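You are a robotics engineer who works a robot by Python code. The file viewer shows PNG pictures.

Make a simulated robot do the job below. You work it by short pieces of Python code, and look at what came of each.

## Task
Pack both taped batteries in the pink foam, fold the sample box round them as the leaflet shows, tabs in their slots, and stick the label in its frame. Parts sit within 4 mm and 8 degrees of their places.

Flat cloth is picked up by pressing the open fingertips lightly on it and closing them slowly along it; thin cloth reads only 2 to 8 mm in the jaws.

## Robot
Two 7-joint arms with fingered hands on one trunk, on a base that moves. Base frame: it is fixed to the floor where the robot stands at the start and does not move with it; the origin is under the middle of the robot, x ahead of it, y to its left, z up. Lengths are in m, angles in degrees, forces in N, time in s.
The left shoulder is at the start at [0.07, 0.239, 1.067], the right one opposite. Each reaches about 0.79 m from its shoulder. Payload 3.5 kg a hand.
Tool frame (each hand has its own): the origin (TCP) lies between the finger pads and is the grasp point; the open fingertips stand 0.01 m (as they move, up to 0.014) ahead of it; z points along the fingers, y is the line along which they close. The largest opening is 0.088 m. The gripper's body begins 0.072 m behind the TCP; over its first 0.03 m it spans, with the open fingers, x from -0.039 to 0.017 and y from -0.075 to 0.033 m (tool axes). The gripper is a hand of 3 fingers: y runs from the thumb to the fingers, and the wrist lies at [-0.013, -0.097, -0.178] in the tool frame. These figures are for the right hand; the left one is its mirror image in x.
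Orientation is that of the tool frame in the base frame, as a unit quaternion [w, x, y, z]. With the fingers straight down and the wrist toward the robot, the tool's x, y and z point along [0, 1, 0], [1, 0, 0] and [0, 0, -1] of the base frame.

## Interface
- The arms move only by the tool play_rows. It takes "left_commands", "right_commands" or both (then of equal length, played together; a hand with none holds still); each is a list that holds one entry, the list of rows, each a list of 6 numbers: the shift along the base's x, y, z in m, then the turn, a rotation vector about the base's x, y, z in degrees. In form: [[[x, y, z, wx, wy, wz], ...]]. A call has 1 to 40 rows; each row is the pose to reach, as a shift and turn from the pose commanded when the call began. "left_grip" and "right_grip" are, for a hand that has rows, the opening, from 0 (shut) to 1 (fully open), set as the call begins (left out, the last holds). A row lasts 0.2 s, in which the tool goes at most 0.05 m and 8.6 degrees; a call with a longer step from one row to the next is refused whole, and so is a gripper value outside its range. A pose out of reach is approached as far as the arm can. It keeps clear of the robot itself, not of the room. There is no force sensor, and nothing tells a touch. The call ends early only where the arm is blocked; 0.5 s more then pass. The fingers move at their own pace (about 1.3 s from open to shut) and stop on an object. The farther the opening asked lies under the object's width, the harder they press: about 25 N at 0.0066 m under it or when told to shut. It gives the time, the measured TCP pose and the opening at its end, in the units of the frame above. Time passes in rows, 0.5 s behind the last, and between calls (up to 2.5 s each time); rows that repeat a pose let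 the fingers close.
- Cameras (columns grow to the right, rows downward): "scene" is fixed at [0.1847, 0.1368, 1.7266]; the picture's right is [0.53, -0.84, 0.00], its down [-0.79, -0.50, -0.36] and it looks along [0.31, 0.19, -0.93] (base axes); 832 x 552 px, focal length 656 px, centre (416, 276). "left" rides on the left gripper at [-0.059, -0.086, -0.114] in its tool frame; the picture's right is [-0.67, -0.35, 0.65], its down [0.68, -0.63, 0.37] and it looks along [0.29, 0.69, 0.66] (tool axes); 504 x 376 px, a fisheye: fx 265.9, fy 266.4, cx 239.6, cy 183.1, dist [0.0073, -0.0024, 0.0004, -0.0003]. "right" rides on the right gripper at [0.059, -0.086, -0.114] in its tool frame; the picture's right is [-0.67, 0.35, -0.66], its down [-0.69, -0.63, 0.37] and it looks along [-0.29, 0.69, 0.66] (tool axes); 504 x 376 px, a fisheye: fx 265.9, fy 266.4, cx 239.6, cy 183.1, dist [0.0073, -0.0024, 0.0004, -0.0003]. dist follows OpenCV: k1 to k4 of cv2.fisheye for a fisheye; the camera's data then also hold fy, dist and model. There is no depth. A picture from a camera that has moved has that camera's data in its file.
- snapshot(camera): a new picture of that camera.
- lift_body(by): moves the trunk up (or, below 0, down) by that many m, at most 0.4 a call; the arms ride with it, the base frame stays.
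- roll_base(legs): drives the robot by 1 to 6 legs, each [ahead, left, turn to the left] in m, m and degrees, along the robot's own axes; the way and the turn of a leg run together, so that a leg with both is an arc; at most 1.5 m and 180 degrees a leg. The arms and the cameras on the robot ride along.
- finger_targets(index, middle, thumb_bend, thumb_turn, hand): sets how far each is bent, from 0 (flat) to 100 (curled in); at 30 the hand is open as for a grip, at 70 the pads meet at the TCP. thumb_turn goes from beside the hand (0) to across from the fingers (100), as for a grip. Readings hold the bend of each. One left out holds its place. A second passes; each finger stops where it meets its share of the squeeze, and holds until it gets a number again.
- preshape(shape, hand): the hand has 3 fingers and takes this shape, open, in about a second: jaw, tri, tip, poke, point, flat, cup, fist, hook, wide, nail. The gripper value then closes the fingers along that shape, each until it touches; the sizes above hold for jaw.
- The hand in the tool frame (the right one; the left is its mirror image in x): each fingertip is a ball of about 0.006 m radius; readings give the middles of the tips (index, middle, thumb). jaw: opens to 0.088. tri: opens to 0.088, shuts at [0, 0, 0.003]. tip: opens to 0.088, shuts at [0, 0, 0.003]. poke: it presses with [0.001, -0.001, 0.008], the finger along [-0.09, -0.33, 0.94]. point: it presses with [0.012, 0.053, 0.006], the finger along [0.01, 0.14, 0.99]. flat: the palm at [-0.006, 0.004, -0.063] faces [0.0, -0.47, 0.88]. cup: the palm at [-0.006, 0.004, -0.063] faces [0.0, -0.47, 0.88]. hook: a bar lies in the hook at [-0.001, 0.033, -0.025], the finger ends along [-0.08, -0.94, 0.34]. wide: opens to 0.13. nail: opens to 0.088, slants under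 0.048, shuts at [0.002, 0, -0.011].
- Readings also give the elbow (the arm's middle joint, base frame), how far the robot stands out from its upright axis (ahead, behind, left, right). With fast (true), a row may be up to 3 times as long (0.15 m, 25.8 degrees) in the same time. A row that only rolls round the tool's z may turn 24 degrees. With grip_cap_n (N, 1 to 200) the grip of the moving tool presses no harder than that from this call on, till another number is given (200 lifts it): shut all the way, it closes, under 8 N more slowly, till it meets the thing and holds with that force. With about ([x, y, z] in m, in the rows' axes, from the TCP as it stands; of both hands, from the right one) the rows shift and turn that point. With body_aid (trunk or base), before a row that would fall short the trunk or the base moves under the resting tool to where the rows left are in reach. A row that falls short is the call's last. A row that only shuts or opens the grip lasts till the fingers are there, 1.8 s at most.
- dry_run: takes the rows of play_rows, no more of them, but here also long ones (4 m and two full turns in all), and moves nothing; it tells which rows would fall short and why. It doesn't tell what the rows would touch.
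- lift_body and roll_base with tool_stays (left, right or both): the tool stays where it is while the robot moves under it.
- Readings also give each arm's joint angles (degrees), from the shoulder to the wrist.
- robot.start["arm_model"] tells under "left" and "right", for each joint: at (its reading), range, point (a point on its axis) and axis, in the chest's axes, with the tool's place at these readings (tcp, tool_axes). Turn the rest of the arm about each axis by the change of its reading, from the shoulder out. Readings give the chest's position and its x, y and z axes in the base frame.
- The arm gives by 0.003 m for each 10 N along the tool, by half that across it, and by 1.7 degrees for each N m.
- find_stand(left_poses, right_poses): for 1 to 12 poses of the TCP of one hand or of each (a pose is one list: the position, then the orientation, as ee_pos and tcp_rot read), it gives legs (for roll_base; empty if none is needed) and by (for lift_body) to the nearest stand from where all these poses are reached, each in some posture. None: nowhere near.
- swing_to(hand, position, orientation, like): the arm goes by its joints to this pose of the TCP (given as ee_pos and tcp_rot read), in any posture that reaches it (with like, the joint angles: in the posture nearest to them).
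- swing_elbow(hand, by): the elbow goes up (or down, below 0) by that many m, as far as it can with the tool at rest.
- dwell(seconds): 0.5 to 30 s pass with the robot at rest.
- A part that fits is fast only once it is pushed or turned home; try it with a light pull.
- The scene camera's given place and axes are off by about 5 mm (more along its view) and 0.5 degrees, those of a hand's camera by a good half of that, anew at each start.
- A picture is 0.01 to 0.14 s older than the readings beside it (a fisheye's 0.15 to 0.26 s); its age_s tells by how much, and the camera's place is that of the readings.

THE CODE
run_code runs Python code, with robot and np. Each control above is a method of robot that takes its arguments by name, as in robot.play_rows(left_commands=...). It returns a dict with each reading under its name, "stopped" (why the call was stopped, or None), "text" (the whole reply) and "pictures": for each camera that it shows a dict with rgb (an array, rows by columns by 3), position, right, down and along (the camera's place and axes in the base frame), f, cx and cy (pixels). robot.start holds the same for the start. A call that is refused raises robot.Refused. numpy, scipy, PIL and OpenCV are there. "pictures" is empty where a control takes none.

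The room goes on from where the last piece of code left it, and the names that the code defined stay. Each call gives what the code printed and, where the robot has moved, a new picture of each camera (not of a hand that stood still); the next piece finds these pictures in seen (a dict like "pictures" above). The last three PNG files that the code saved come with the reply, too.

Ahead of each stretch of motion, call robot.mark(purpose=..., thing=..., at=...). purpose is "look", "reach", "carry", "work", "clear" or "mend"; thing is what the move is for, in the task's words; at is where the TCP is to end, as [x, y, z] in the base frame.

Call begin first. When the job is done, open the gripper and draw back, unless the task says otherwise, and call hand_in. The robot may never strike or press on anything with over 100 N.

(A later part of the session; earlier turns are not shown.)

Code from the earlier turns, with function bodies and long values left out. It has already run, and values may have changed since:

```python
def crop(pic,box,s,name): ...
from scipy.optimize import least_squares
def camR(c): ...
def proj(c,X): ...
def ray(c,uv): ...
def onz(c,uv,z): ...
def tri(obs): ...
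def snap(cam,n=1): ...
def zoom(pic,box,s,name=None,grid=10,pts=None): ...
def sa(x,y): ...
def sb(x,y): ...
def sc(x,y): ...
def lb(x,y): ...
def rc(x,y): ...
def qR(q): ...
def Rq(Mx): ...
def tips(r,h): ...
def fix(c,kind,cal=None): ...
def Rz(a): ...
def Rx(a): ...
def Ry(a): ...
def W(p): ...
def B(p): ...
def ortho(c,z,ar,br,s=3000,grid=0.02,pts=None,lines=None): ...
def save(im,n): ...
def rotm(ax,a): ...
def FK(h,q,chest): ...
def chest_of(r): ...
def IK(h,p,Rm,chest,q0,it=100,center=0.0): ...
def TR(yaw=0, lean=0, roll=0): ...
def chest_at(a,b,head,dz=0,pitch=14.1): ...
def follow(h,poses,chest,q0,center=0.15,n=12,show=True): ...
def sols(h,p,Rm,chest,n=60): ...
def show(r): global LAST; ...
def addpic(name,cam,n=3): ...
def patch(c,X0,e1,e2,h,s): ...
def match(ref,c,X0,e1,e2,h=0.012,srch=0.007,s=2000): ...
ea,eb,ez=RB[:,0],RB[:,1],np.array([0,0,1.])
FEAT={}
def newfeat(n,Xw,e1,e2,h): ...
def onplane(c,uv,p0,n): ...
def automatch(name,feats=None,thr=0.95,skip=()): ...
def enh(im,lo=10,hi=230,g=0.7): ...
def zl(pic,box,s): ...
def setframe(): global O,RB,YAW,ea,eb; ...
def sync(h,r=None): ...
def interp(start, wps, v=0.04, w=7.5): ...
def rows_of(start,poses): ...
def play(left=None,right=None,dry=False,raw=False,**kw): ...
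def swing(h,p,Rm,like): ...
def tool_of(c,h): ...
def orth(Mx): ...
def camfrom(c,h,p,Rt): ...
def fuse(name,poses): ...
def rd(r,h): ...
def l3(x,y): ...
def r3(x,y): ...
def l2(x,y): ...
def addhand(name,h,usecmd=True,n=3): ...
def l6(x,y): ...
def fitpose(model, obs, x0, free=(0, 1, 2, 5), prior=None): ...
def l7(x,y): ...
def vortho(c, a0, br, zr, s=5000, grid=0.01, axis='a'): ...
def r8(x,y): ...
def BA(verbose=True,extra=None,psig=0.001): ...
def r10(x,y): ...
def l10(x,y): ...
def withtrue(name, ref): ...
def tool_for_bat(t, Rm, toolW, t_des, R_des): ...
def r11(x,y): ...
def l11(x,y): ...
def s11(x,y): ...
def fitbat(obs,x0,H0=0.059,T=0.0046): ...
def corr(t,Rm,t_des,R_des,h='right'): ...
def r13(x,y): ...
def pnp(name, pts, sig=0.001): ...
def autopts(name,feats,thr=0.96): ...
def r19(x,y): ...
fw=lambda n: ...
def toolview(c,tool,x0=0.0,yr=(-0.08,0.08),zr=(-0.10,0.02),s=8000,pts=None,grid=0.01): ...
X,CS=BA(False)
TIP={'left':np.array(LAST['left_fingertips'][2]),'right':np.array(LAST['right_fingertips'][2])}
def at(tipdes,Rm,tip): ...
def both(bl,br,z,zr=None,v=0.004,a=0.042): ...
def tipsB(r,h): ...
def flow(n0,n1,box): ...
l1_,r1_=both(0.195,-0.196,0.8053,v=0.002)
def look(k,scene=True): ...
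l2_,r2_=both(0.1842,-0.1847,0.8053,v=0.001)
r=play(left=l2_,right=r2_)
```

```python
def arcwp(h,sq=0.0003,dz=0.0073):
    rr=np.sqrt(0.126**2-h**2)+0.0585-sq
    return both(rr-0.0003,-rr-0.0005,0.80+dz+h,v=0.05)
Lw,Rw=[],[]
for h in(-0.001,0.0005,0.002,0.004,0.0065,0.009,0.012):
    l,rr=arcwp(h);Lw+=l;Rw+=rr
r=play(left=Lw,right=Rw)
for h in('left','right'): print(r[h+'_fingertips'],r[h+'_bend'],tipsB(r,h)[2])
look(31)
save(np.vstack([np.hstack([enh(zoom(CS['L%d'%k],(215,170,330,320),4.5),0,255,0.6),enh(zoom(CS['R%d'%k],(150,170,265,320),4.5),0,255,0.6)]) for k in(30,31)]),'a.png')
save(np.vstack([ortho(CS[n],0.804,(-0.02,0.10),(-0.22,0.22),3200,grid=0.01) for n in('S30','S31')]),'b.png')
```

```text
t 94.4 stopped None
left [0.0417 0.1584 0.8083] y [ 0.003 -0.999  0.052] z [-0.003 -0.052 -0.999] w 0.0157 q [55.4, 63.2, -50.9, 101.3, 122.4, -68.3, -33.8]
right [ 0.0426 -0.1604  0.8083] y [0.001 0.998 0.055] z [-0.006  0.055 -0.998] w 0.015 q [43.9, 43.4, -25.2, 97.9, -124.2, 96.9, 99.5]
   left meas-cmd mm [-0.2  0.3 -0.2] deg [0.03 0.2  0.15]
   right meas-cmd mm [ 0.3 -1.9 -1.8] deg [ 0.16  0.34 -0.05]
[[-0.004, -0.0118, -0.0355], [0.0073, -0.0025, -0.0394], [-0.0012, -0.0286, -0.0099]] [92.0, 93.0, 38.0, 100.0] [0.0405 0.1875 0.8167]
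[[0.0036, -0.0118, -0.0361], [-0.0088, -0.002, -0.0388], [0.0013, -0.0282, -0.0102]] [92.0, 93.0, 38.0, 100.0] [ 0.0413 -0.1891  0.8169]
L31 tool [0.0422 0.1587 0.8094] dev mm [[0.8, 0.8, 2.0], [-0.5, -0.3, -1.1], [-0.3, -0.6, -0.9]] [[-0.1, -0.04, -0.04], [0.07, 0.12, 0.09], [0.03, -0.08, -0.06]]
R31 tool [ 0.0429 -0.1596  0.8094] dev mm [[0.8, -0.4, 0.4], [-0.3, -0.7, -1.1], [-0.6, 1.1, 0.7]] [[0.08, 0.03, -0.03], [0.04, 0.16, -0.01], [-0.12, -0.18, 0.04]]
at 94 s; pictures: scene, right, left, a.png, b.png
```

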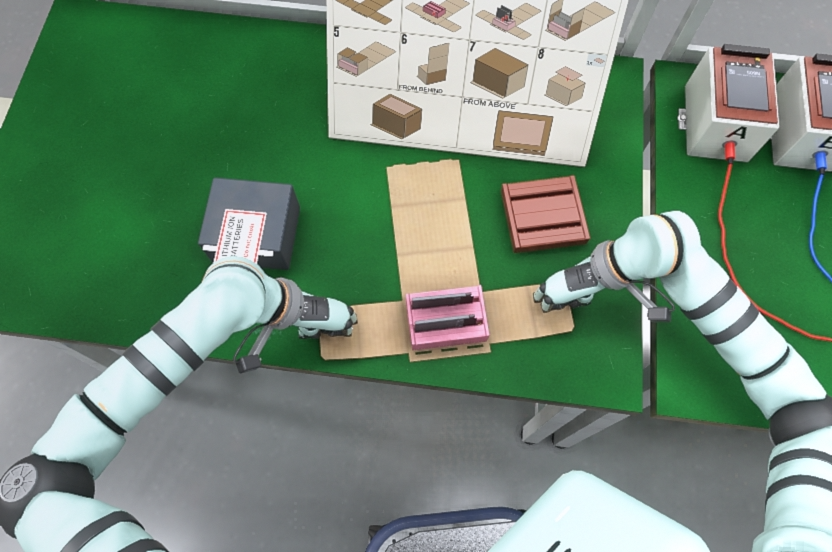

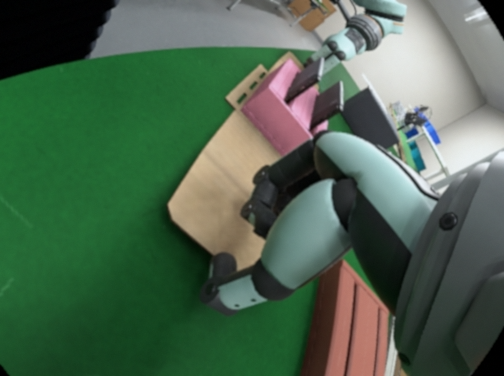

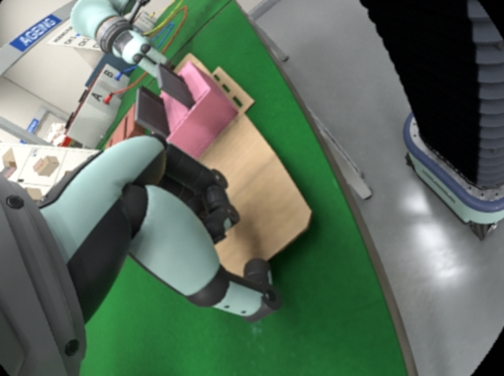

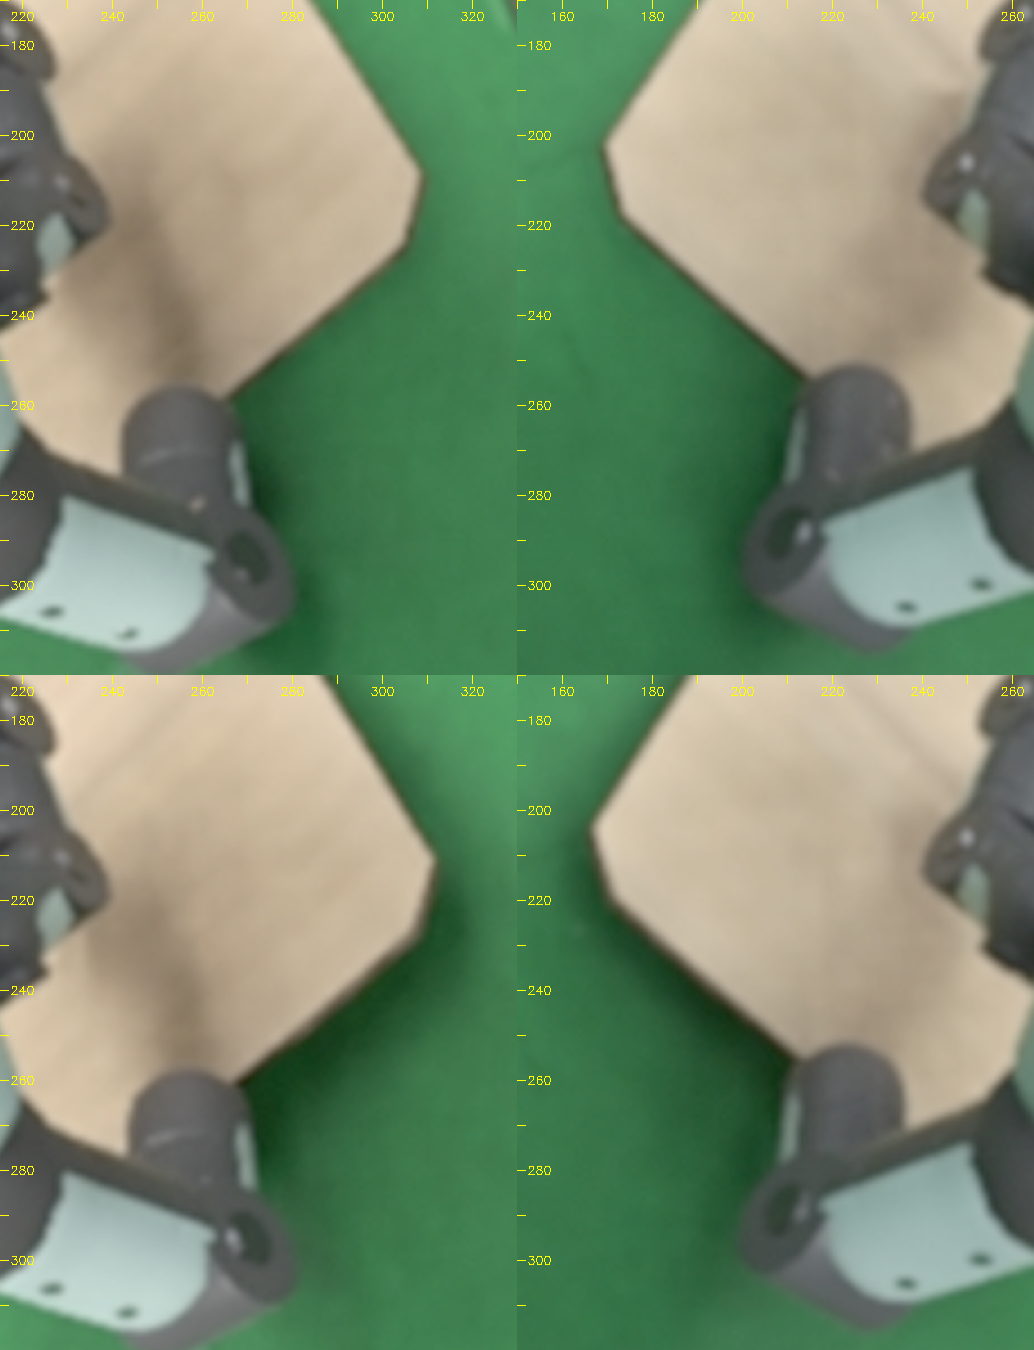

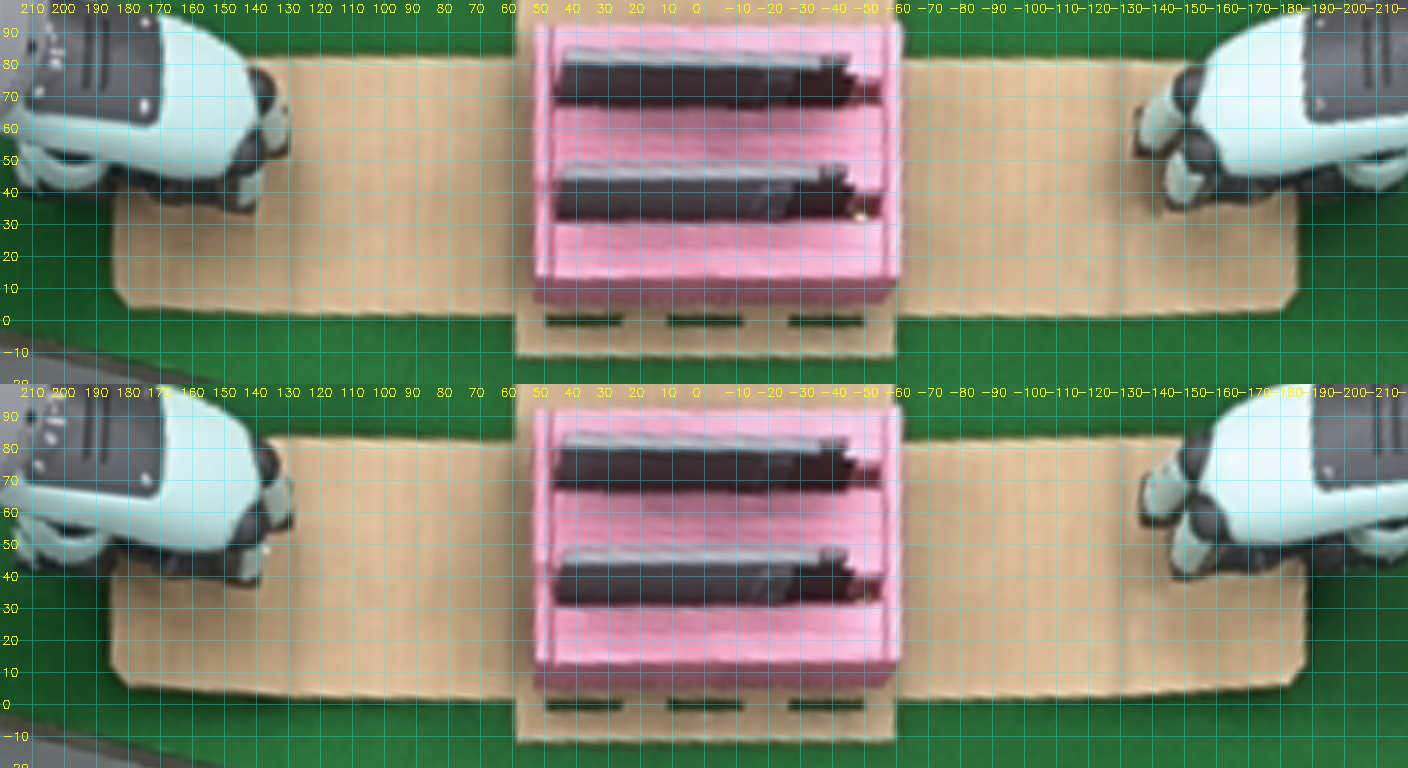

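```python
def arc2(psi,rho):
    bb=0.0585+rho*np.cos(np.radians(psi));return both(bb-0.0003,-bb-0.0005,0.803+rho*np.sin(np.radians(psi)),v=0.05)
Lw,Rw=[],[]
for psi in np.arange(9,36,2.6):
    l,rr=arc2(psi,0.1263);Lw+=l;Rw+=rr
r=play(left=Lw,right=Rw)
for h in('left','right'): print(r[h+'_fingertips'],r[h+'_bend'],tipsB(r,h)[2])
look(32)
save(np.hstack([vortho(CS['L32'],0.002,(0.03,0.2),(0.79,0.91),4000),vortho(CS['R32'],0.002,(-0.2,-0.03),(0.79,0.91),4000)]),'a.png')
zoom(CS['S32'],(310,250,590,370),5,'b.png')
```

```text
t 97.1 stopped None
left [0.0423 0.1367 0.8651] y [ 0.001 -0.999  0.052] z [-0.003 -0.052 -0.999] w 0.0159 q [62.5, 64.3, -50.7, 105.2, 125.0, -71.4, -24.8]
right [ 0.0437 -0.1383  0.8664] y [0.004 0.998 0.055] z [-0.006  0.055 -0.998] w 0.015 q [50.2, 43.8, -24.9, 101.8, -123.9, 101.3, 106.3]
   left meas-cmd mm [0.4 0.3 0.5] deg [0.03 0.2  0.04]
   right meas-cmd mm [ 1.4 -1.4  0.1] deg [ 0.16  0.35 -0.2 ]
[[-0.004, -0.0118, -0.0355], [0.0073, -0.0025, -0.0394], [-0.0012, -0.0286, -0.0099]] [92.0, 93.0, 38.0, 100.0] [0.0411 0.1658 0.8735]
[[0.0036, -0.0118, -0.0361], [-0.0088, -0.002, -0.0388], [0.0005, -0.0276, -0.0103]] [92.0, 93.0, 39.0, 100.0] [ 0.0432 -0.1664  0.8752]
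L32 tool [0.0422 0.1365 0.8656] dev mm [[0.2, -0.2, 1.4], [0.1, 0.2, -0.5], [-0.3, -0.0, -0.9]] [[-0.12, 0.0, -0.0], [0.08, 0.1, 0.02], [0.04, -0.1, -0.02]]
R32 tool [ 0.0429 -0.1375  0.8663] dev mm [[-0.2, 0.1, -0.1], [0.8, -0.8, 0.1], [-0.6, 0.7, -0.0]] [[-0.03, 0.09, 0.08], [0.09, 0.13, -0.14], [-0.06, -0.22, 0.06]]
at 97 s; pictures: scene, right, left, a.png, b.png
```

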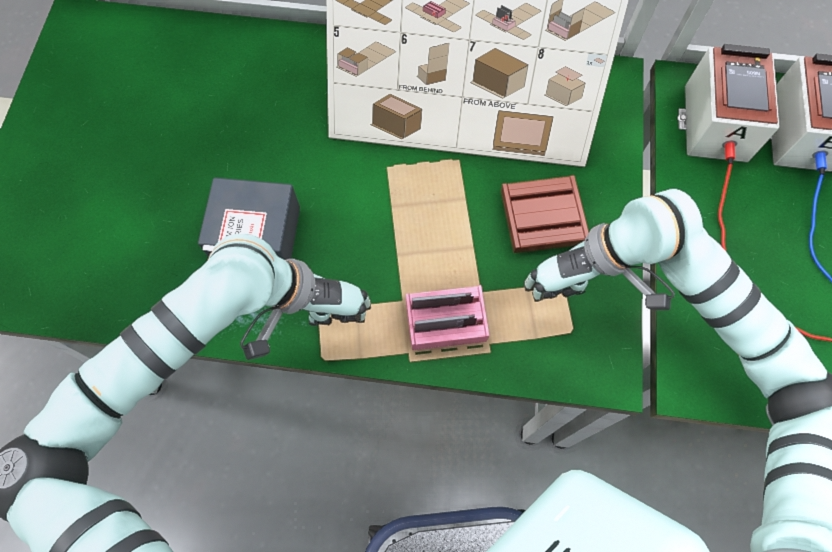

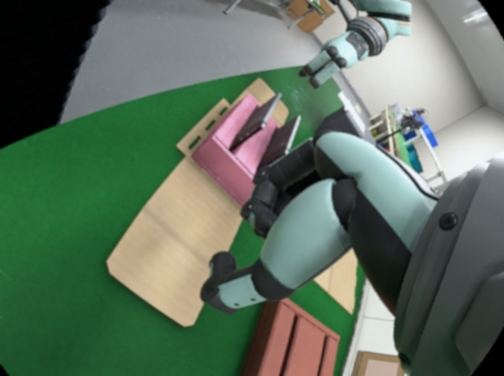

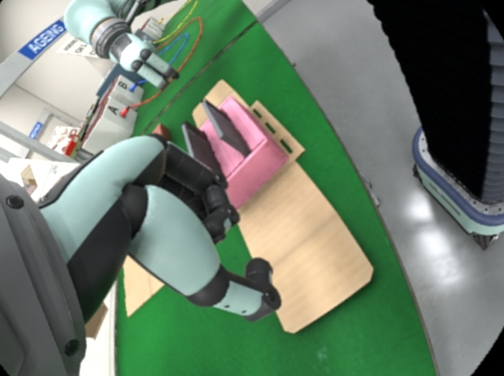

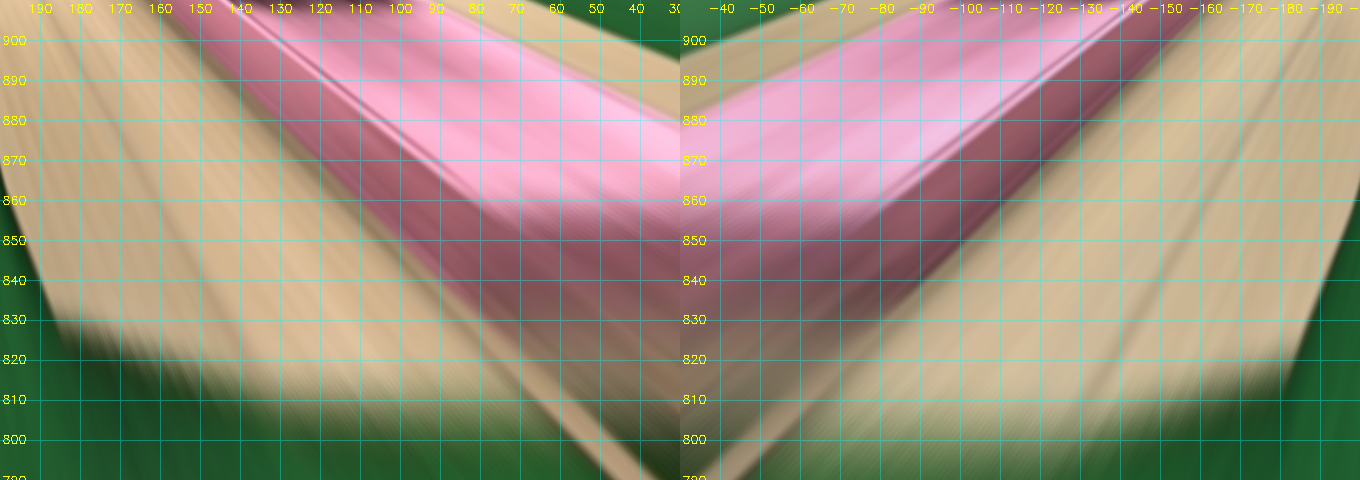

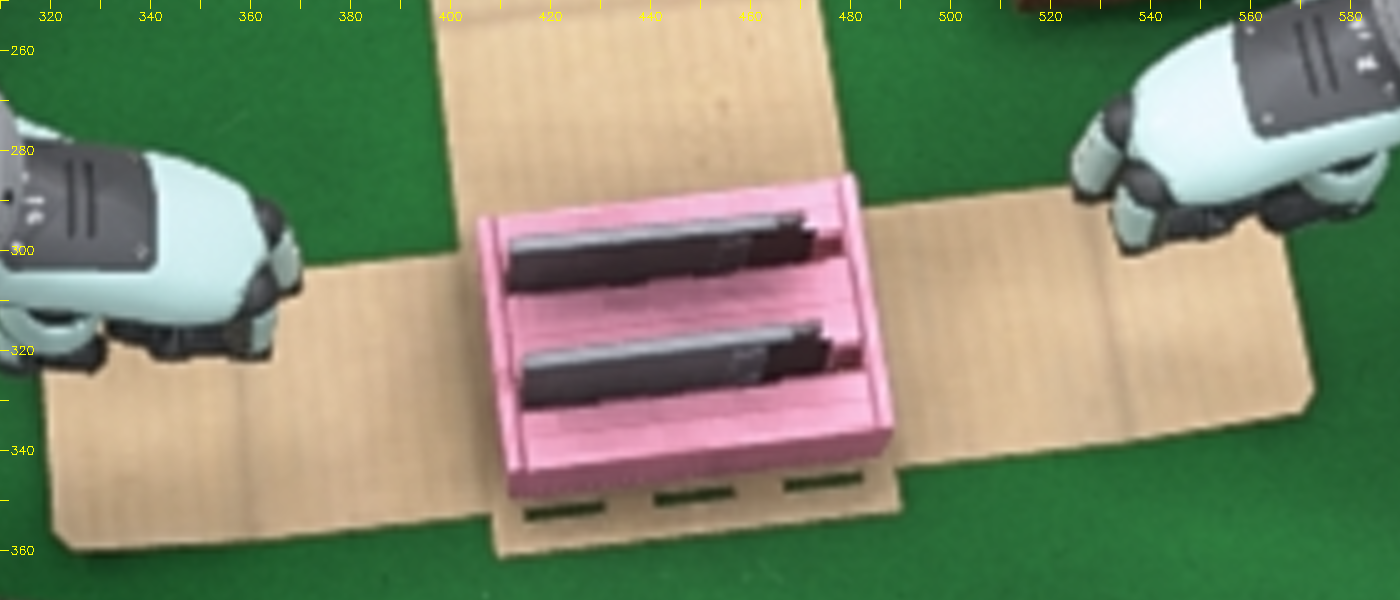

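```python
for n,fe in(('L32',['lipL','endL']),('R32',['lipR','endR'])):
    pts=autopts(n,fe);print(len(pts))
    if pts: pnp(n,pts)
save(np.vstack([np.hstack([ortho(CS[a],0.8038,(-0.015,0.095),(0.05,0.2),4500,grid=0.01),ortho(CS[b],0.8038,(-0.015,0.095),(-0.2,-0.05),4500,grid=0.01)]) for a,b in(('L32','R32'),('S32','S32'))]),'c.png')
for n,f in(('L32','wLf'),('R32','wRf'),('S32','wLf'),('S32','wRf'),('R32','wLf'),('L32','wRf')):
    e1,e2,h=FEAT[f];print(n,f,match(CS['S0'],CS[n],X[f],e1,e2,h),B(CS[n]['position']))
```

```text
2
L32 pnp shift [-0.4 -0.1  0.2] res [ 0.  -0.1  0.   0.1]
2
R32 pnp shift [-0.1 -0.5 -0.8] res [-0.1  0.1 -0.1 -0. ]
L32 wLf (array([ 0.001 , -0.0012]), np.float32(0.9945759)) [-0.017   0.2267  0.9757]
R32 wRf (array([0.0003, 0.0015]), np.float32(0.9979621)) [-0.0156 -0.231   0.9753]
S32 wLf (array([0.0009, 0.0006]), np.float32(0.99649554)) [-0.2341  0.0798  1.7318]
S32 wRf (array([ 0.0003, -0.0004]), np.float32(0.99859965)) [-0.2341  0.0798  1.7318]
R32 wLf None [-0.0156 -0.231   0.9753]
L32 wRf (array([ 0.0003, -0.0055]), np.float32(0.9742564)) [-0.017   0.2267  0.9757]
at 97 s; pictures: c.png
```

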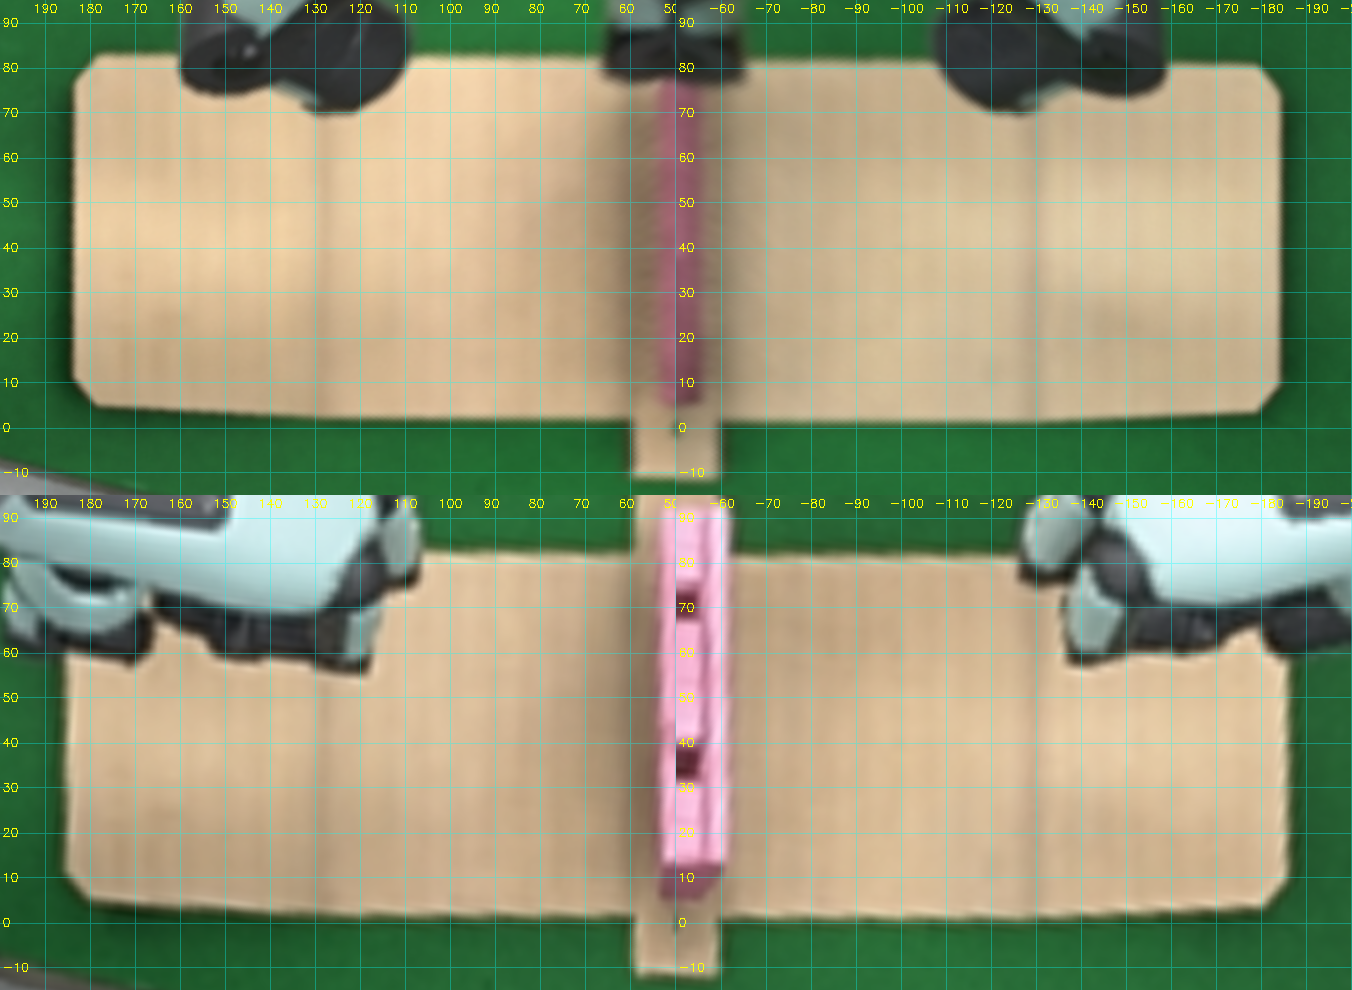

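```python
TIP['left']=np.array([0,-0.028,-0.0105]);TIP['right']=np.array([0.0005,-0.0278,-0.0103])
def edge(th,be):
    th,ph=np.radians(th),np.radians(th+be)
    return np.array([0.0585+0.0705*np.cos(th)+0.056*np.cos(ph),0.803+0.0705*np.sin(th)+0.056*np.sin(ph)])
def sym(pts):
    Lw,Rw=[],[]
    for p in pts:
        l,rr=both(p[0]-0.0004,-p[0]-0.0004,p[1],v=p[2] if len(p)>2 else 0.05);Lw+=l;Rw+=rr
    return dict(left=Lw,right=Rw)
robot.mark(purpose='mend',thing='side walls of the sample box',at=W([0.042,0.16,0.80]).tolist())
pts=[(0.19,0.85,0.02),(0.199,0.822,0.02),(0.199,0.812,0.01),(0.197,0.8068,0.003),(0.1885,0.8068,0.002)]
for th,be,ins in[(0,6,0.0022),(0,9,0.0026),(0,13,0.003),(0,18,0.003),(0,24,0.003),(1,29,0.002),(3,33,0.001),(6,35,0)]:
    e=edge(th,be);pts.append((e[0]+0.0055-ins,e[1]+0.0005))
print(np.round([p[:2] for p in pts],4))
r=play(**sym(pts))
for h in('left','right'): print(r[h+'_fingertips'],r[h+'_bend'],tipsB(r,h)[2])
look(33)
save(np.hstack([enh(zoom(CS['L33'],(195,110,350,330),4.5),0,255,0.7),enh(zoom(CS['R33'],(130,110,285,330),4.5),0,255,0.7)]),'a.png')
zoom(CS['S33'],(310,250,590,370),5,'b.png')
```

```text
[[0.19   0.85  ]
 [0.199  0.822 ]
 [0.199  0.812 ]
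 [0.197  0.8068]
 [0.1885 0.8068]
 [0.188  0.8094]
 [0.1872 0.8123]
 [0.1861 0.8161]
 [0.1848 0.8208]
 [0.1827 0.8263]
 [0.181  0.8327]
 [0.1787 0.8401]
 [0.1764 0.8476]]
t 101.5 stopped None
left [0.0418 0.1482 0.8375] y [ 0.001 -0.999  0.052] z [-0.003 -0.052 -0.999] w 0.0168 q [58.7, 63.6, -50.2, 103.5, 123.5, -70.4, -28.8]
right [ 0.0425 -0.1504  0.8385] y [0.001 0.998 0.055] z [-0.006  0.055 -0.998] w 0.0153 q [46.8, 43.7, -24.8, 100.1, -124.2, 99.4, 102.8]
   left meas-cmd mm [-0.2  0.7 -1.1] deg [0.03 0.2  0.04]
   right meas-cmd mm [-0.  -1.9 -0.3] deg [ 0.16  0.34 -0.05]
[[-0.004, -0.0118, -0.0355], [0.0073, -0.0025, -0.0394], [-0.0011, -0.0281, -0.0093]] [92.0, 93.0, 38.0, 100.0] [0.0407 0.1767 0.8453]
[[0.0036, -0.0118, -0.0361], [-0.0088, -0.002, -0.0388], [0.0005, -0.0276, -0.0103]] [92.0, 93.0, 40.0, 100.0] [ 0.042  -0.1785  0.8473]
L33 tool [0.0422 0.1477 0.8389] dev mm [[0.6, -0.2, 1.7], [-0.4, 0.5, -1.4], [-0.2, -0.3, -0.3]] [[0.01, 0.01, -0.03], [0.01, 0.1, 0.03], [-0.02, -0.1, -0.01]]
R33 tool [ 0.0425 -0.1493  0.8387] dev mm [[0.0, 0.3, 0.2], [-0.0, -1.1, -0.2], [0.0, 0.8, 0.0]] [[0.07, 0.07, -0.04], [0.05, 0.13, -0.01], [-0.11, -0.21, 0.05]]
at 101 s; pictures: scene, right, left, a.png, b.png
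```

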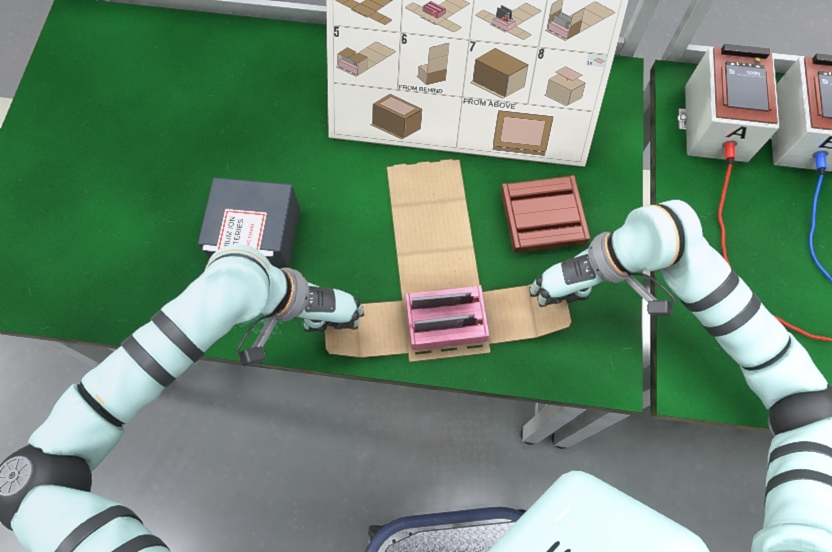

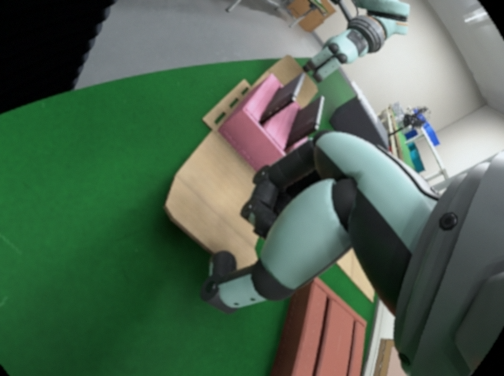

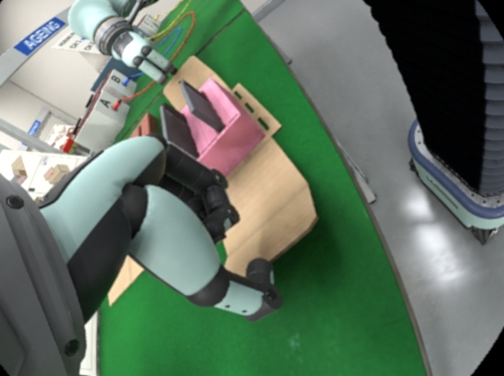

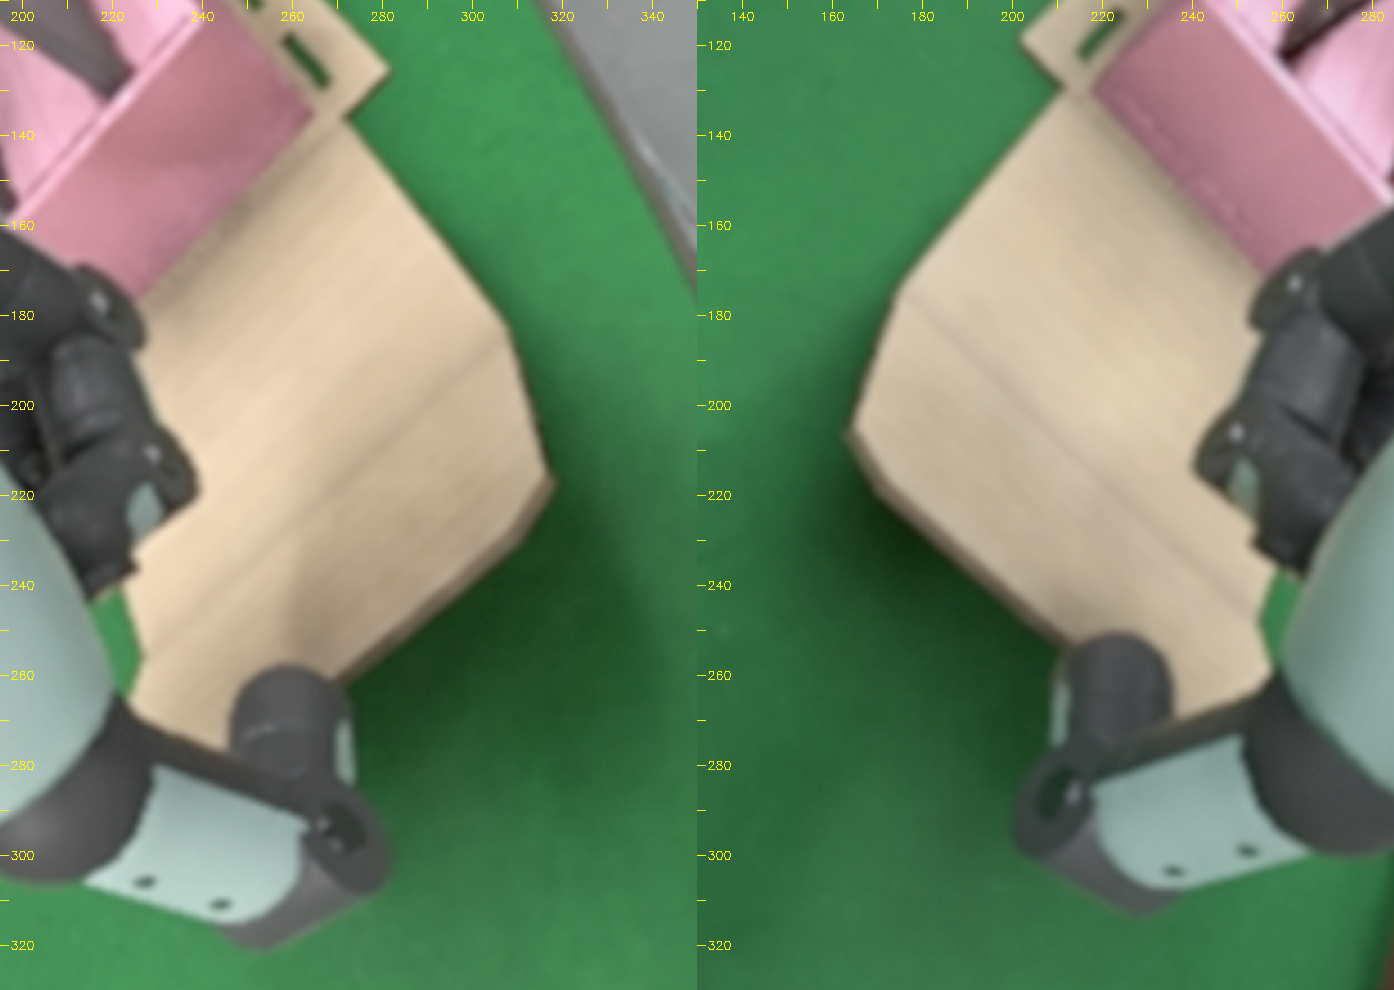

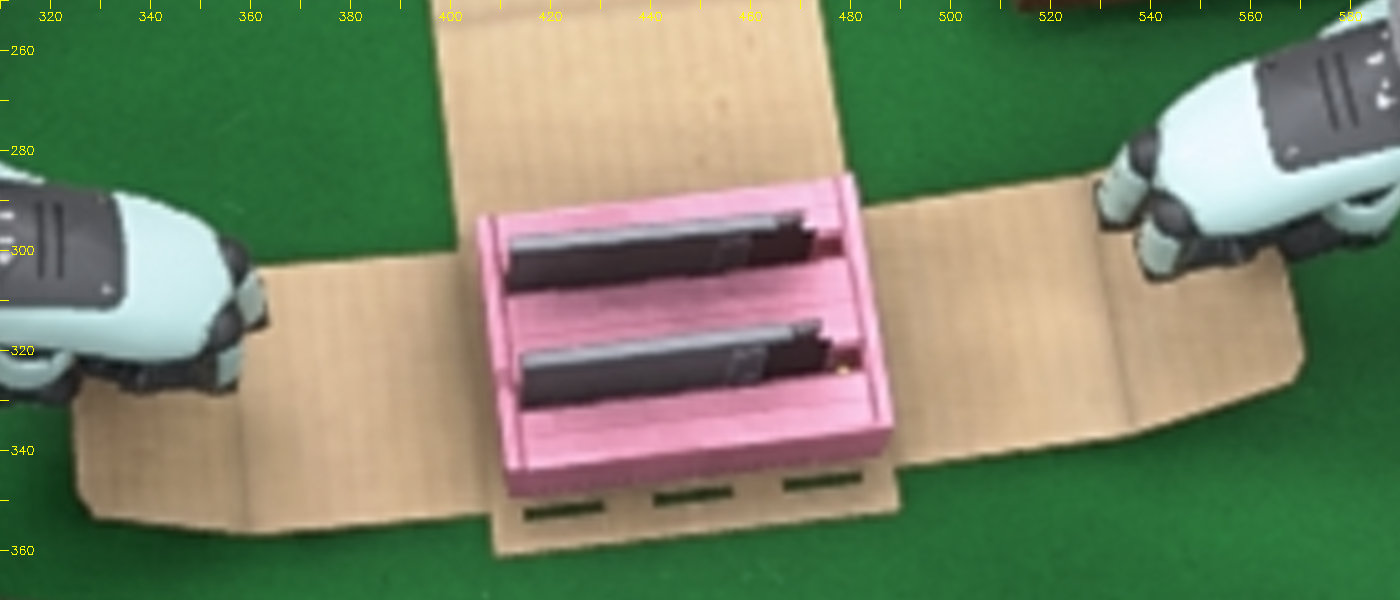

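```python
Z0=0.8031;BC=-0.0005
def wingpt(side,th,be,s,a,off=0.0007):
    # s: distance from the wall root along the wing; off: toward the inner face
    t1,t2=np.radians(th),np.radians(th+be);L1=0.0705
    if s<=L1: q=np.array([np.cos(t1),np.sin(t1)])*s+off*np.array([-np.sin(t1),np.cos(t1)])
    else: q=np.array([np.cos(t1),np.sin(t1)])*L1+np.array([np.cos(t2),np.sin(t2)])*(s-L1)+off*np.array([-np.sin(t2),np.cos(t2)])
    return np.array([a,BC+side*(0.0585+q[0]),Z0+q[1]])
WP={'cF':(0.0705,0.0015),'cB':(0.0705,0.0822),'e1F':(0.1215,0.0036),'e2F':(0.1267,0.0094),'e1B':(0.1215,0.080),'e2B':(0.1267,0.0743)}
def fitwing(side,obs,x0=(10,30)):
    s=least_squares(lambda x:np.concatenate([proj(c,W(wingpt(side,x[0],x[1],*WP[n])))-uv for c,n,uv in obs]),x0)
    print('side',side,'wall %.1f flap %.1f'%tuple(s.x),'res',np.round(s.fun,1),'edge',wingpt(side,*s.x,0.1267,0.042,0));return s.x
def s33(x,y): return (310+x/5,250+y/5)
for n,fe in(('L33',['lipL','endL']),('R33',['lipR','endR'])):
    pts=autopts(n,fe)
    if pts: pnp(n,pts)
xl=fitwing(1,[(CS['L33'],'cF',(195+507/4.5,110+330/4.5)),(CS['L33'],'e1F',(195+553/4.5,110+480/4.5)),(CS['L33'],'e2F',(195+518/4.5,110+530/4.5)),(CS['S33'],'cF',s33(247,535)),(CS['S33'],'e1F',s33(95,519))])
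xr=fitwing(-1,[(CS['R33'],'cF',(130+(899-697)/4.5,110+286/4.5)),(CS['R33'],'e1F',(130+(850-697)/4.5,110+430/4.5)),(CS['R33'],'e2F',(130+(881-697)/4.5,110+483/4.5)),(CS['S33'],'cF',s33(1134,431)),(CS['S33'],'e1F',s33(1295,381))])
for n,uv in(('L33',(195+287/4.5,110+720/4.5)),('R33',(130+(1118-697)/4.5,110+688/4.5))):
    print(n,'ball',B(onplane(CS[n],uv,W([0.042,0,0]),ea)))
```

```text
L33 pnp shift [ 0.1  0.6 -1. ] res [ 0.1  0.2  0.1 -0. ]
side 1 wall 4.7 flap 29.2 res [ 0.4 -1.1  0.7 -1.8  1.2 -0.4  1.   0.2 -0.3  0.5] edge [0.042  0.1749 0.8403]
side -1 wall 9.0 flap 24.4 res [ 0.8  2.7  2.1  2.1  2.7  2.8  0.1 -0.4  0.6 -0.7] edge [ 0.042  -0.1756  0.8451]
L33 ball [0.042  0.1767 0.8455]
R33 ball [ 0.042  -0.1763  0.8474]
at 101 s; pictures: none, as the robot has not moved
```

```python
robot.mark(purpose='work',thing='side walls of the sample box',at=W([0.042,0.05,0.91]).tolist())
pts=[]
for th,be in[(7,32),(10,34),(14,36),(19,37),(25,38),(31,39),(37,40),(43,41),(49,42),(55,43),(60,43)]:
    e=edge(th,be);pts.append((e[0]+0.0022,e[1]+0.005))
print(np.round(pts,4))
r=play(**sym(pts))
for h in('left','right'): print(r[h+'_fingertips'],r[h+'_bend'],tipsB(r,h)[2])
look(34)
save(np.hstack([enh(zoom(CS['L34'],(215,150,370,350),4.5),0,255,0.7),enh(zoom(CS['R34'],(110,150,265,350),4.5),0,255,0.7)]),'a.png')
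zoom(CS['S34'],(330,250,570,370),5.5,'b.png')
```

```text
[[0.1742 0.8518]
 [0.1704 0.8591]
 [0.1651 0.868 ]
 [0.1587 0.8774]
 [0.15   0.8877]
 [0.1403 0.8969]
 [0.1296 0.905 ]
 [0.1181 0.9118]
 [0.106  0.9172]
 [0.0933 0.9212]
 [0.0834 0.9236]]
t 104.1 stopped None
left [0.0421 0.0554 0.9148] y [ 0.001 -0.999  0.052] z [-0.003 -0.052 -0.999] w 0.0158 q [75.0, 55.8, -55.1, 105.1, 121.3, -72.1, -10.0]
right [ 0.0434 -0.0576  0.9143] y [0.001 0.998 0.055] z [-0.006  0.055 -0.998] w 0.0146 q [60.7, 35.0, -28.7, 101.6, -129.6, 103.9, 117.5]
   left meas-cmd mm [0.1 1.  0.2] deg [0.03 0.2  0.04]
   right meas-cmd mm [ 0.9 -2.2 -0.5] deg [ 0.16  0.34 -0.05]
[[-0.004, -0.0118, -0.0355], [0.0073, -0.0025, -0.0394], [-0.0006, -0.0271, -0.0097]] [92.0, 93.0, 38.0, 100.0] [0.0415 0.083  0.9231]
[[0.0036, -0.0118, -0.0361], [-0.0088, -0.002, -0.0388], [0.0009, -0.0259, -0.0097]] [92.0, 93.0, 41.0, 100.0] [ 0.0426 -0.084   0.9226]
L34 tool [0.0426 0.0549 0.9151] dev mm [[1.0, -0.1, 0.8], [-0.5, 0.5, -0.3], [-0.6, -0.5, -0.5]] [[-0.11, -0.02, -0.0], [0.07, 0.11, 0.02], [0.04, -0.09, -0.02]]
R34 tool [ 0.043  -0.056   0.9151] dev mm [[0.0, 1.0, 1.1], [0.5, -1.6, -0.8], [-0.5, 0.6, -0.3]] [[0.06, 0.03, -0.02], [0.05, 0.15, -0.02], [-0.11, -0.19, 0.04]]
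at 104 s; pictures: scene, right, left, a.png, b.png
```

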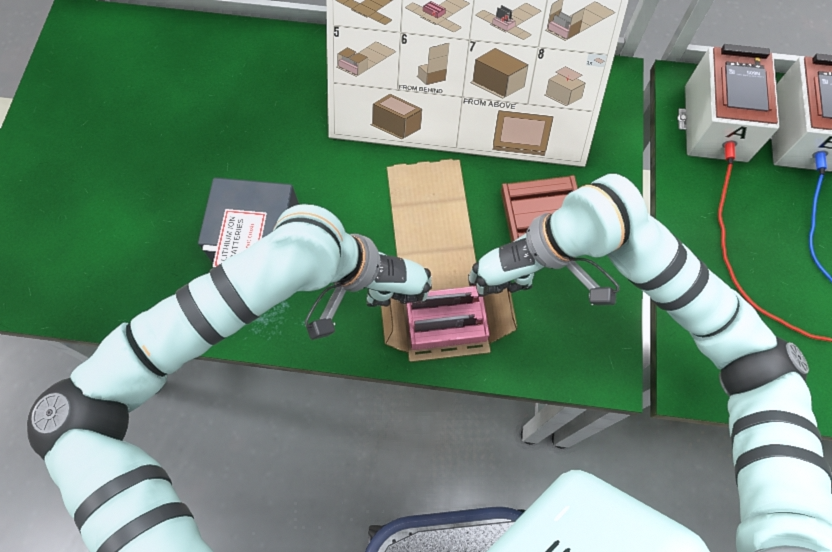

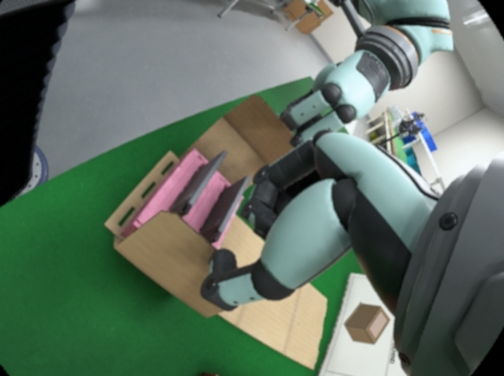

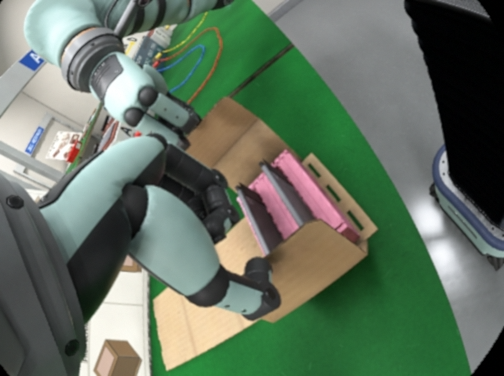

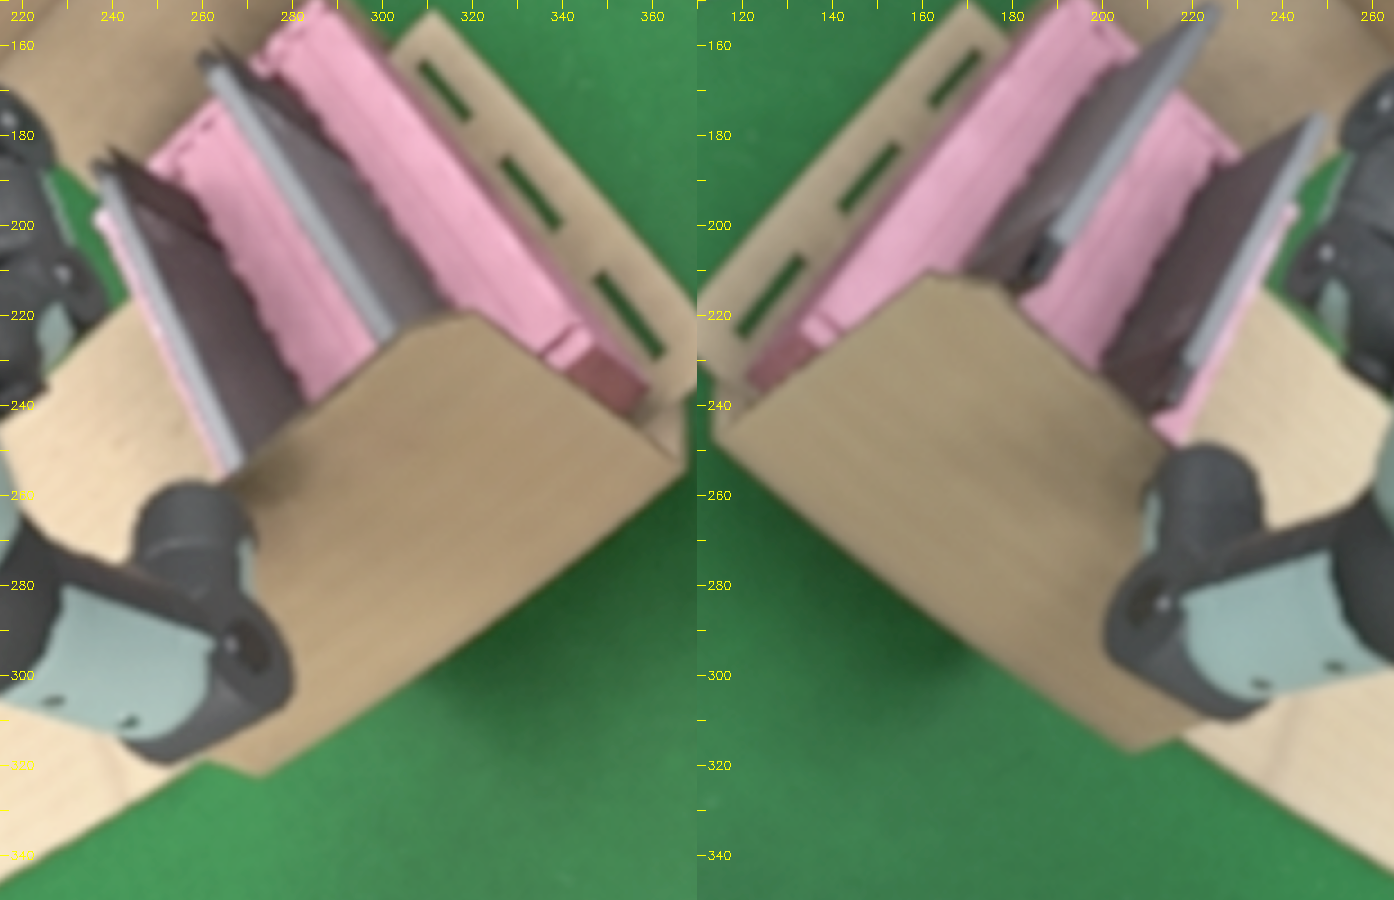

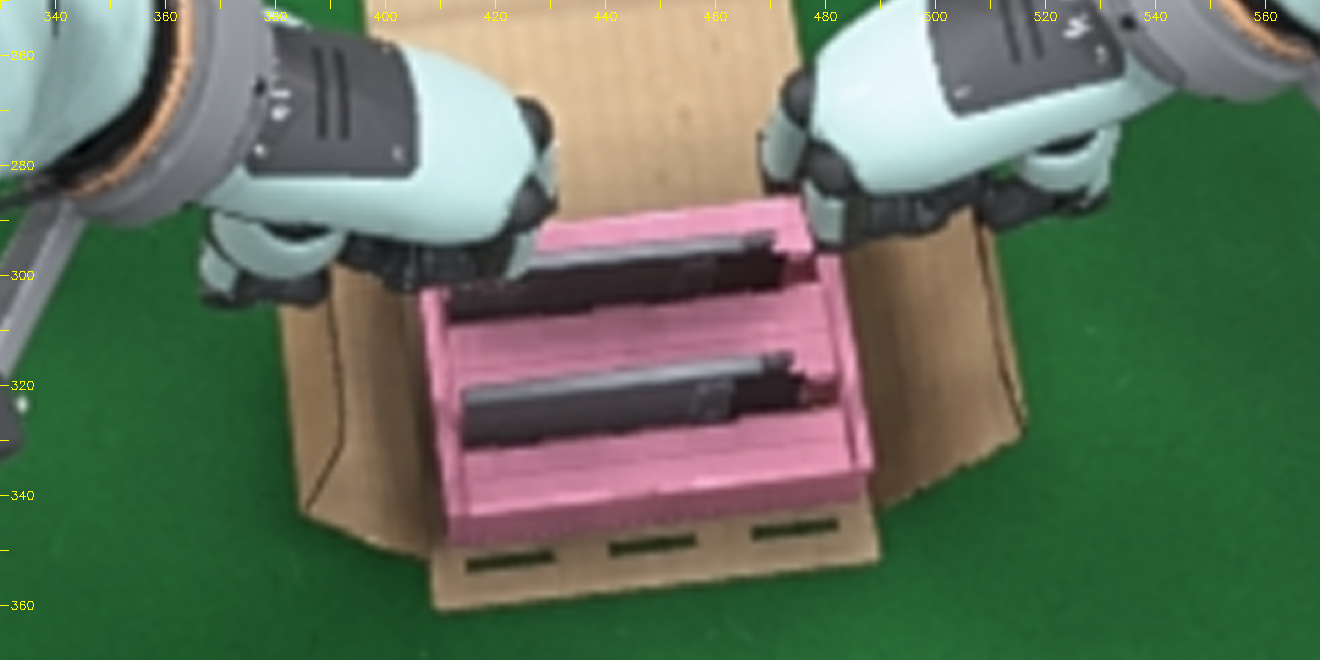

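```python
xl=fitwing(1,[(CS['L34'],'cF',(215+686/4.5,150+468/4.5)),(CS['L34'],'e1F',(215+475/4.5,150+311/4.5)),(CS['L34'],'cB',(215+262/4.5,150+778/4.5)),(CS['S34'],'cF',(330+304/5.5,250+513/5.5))],(60,40))
pts=[]
for th,be in[(56,39),(51,34),(46,29),(41,24)]:
    e=edge(th,be);pts.append((e[0]+0.0025,e[1]+0.005))
pts.append((0.16,0.905))
print(np.round(pts,4))
r=play(**sym(pts))
for h in('left','right'): print(r[h+'_fingertips'],r[h+'_bend'],tipsB(r,h)[2])
look(35)
zoom(CS['S35'],(330,250,570,370),5.5,'b.png')
save(np.hstack([enh(zoom(CS['L35'],(180,80,370,330),3.6),0,255,0.7),enh(zoom(CS['R35'],(110,80,300,330),3.6),0,255,0.7)]),'a.png')
```

```text
side 1 wall 61.7 flap 41.7 res [ 0.4 -1.   1.4 -0.9 -0.3 -0.  -0.6  0.8] edge [0.042  0.0785 0.9198]
[[0.0955 0.9222]
 [0.1102 0.9186]
 [0.1245 0.9128]
 [0.1379 0.905 ]
 [0.16   0.905 ]]
t 105.8 stopped None
left [0.0421 0.1317 0.8956] y [ 0.001 -0.999  0.054] z [-0.002 -0.054 -0.999] w 0.0153 q [66.3, 65.5, -50.4, 106.1, 127.9, -73.4, -21.6]
right [ 0.0435 -0.1345  0.8944] y [0.002 0.998 0.056] z [-0.008  0.056 -0.998] w 0.0148 q [53.1, 44.3, -24.1, 102.7, -123.3, 103.7, 108.2]
   left meas-cmd mm [ 0.1  0.6 -0.4] deg [-0.12  0.13  0.04]
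   right meas-cmd mm [ 1.  -2.4 -1.8] deg [ 0.2   0.45 -0.09]
[[-0.004, -0.0118, -0.0355], [0.0073, -0.0025, -0.0394], [-0.0009, -0.0276, -0.0103]] [92.0, 93.0, 39.0, 100.0] [0.0412 0.1599 0.9044]
[[0.0036, -0.0118, -0.0361], [-0.0088, -0.002, -0.0388], [0.0009, -0.0259, -0.0097]] [92.0, 93.0, 41.0, 100.0] [ 0.0426 -0.1609  0.9026]
L35 tool [0.0428 0.1313 0.8967] dev mm [[1.6, -0.3, 1.8], [-0.7, 0.5, -1.1], [-0.8, -0.2, -0.7]] [[-0.12, -0.02, 0.02], [0.0, 0.08, 0.01], [0.12, -0.05, -0.03]]
R35 tool [ 0.0431 -0.1332  0.895 ] dev mm [[0.1, 0.1, -0.6], [0.4, -1.2, -0.6], [-0.6, 1.1, 1.2]] [[0.09, 0.06, 0.03], [0.05, 0.2, -0.06], [-0.14, -0.25, 0.03]]
at 106 s; pictures: scene, right, left, b.png, a.png
```

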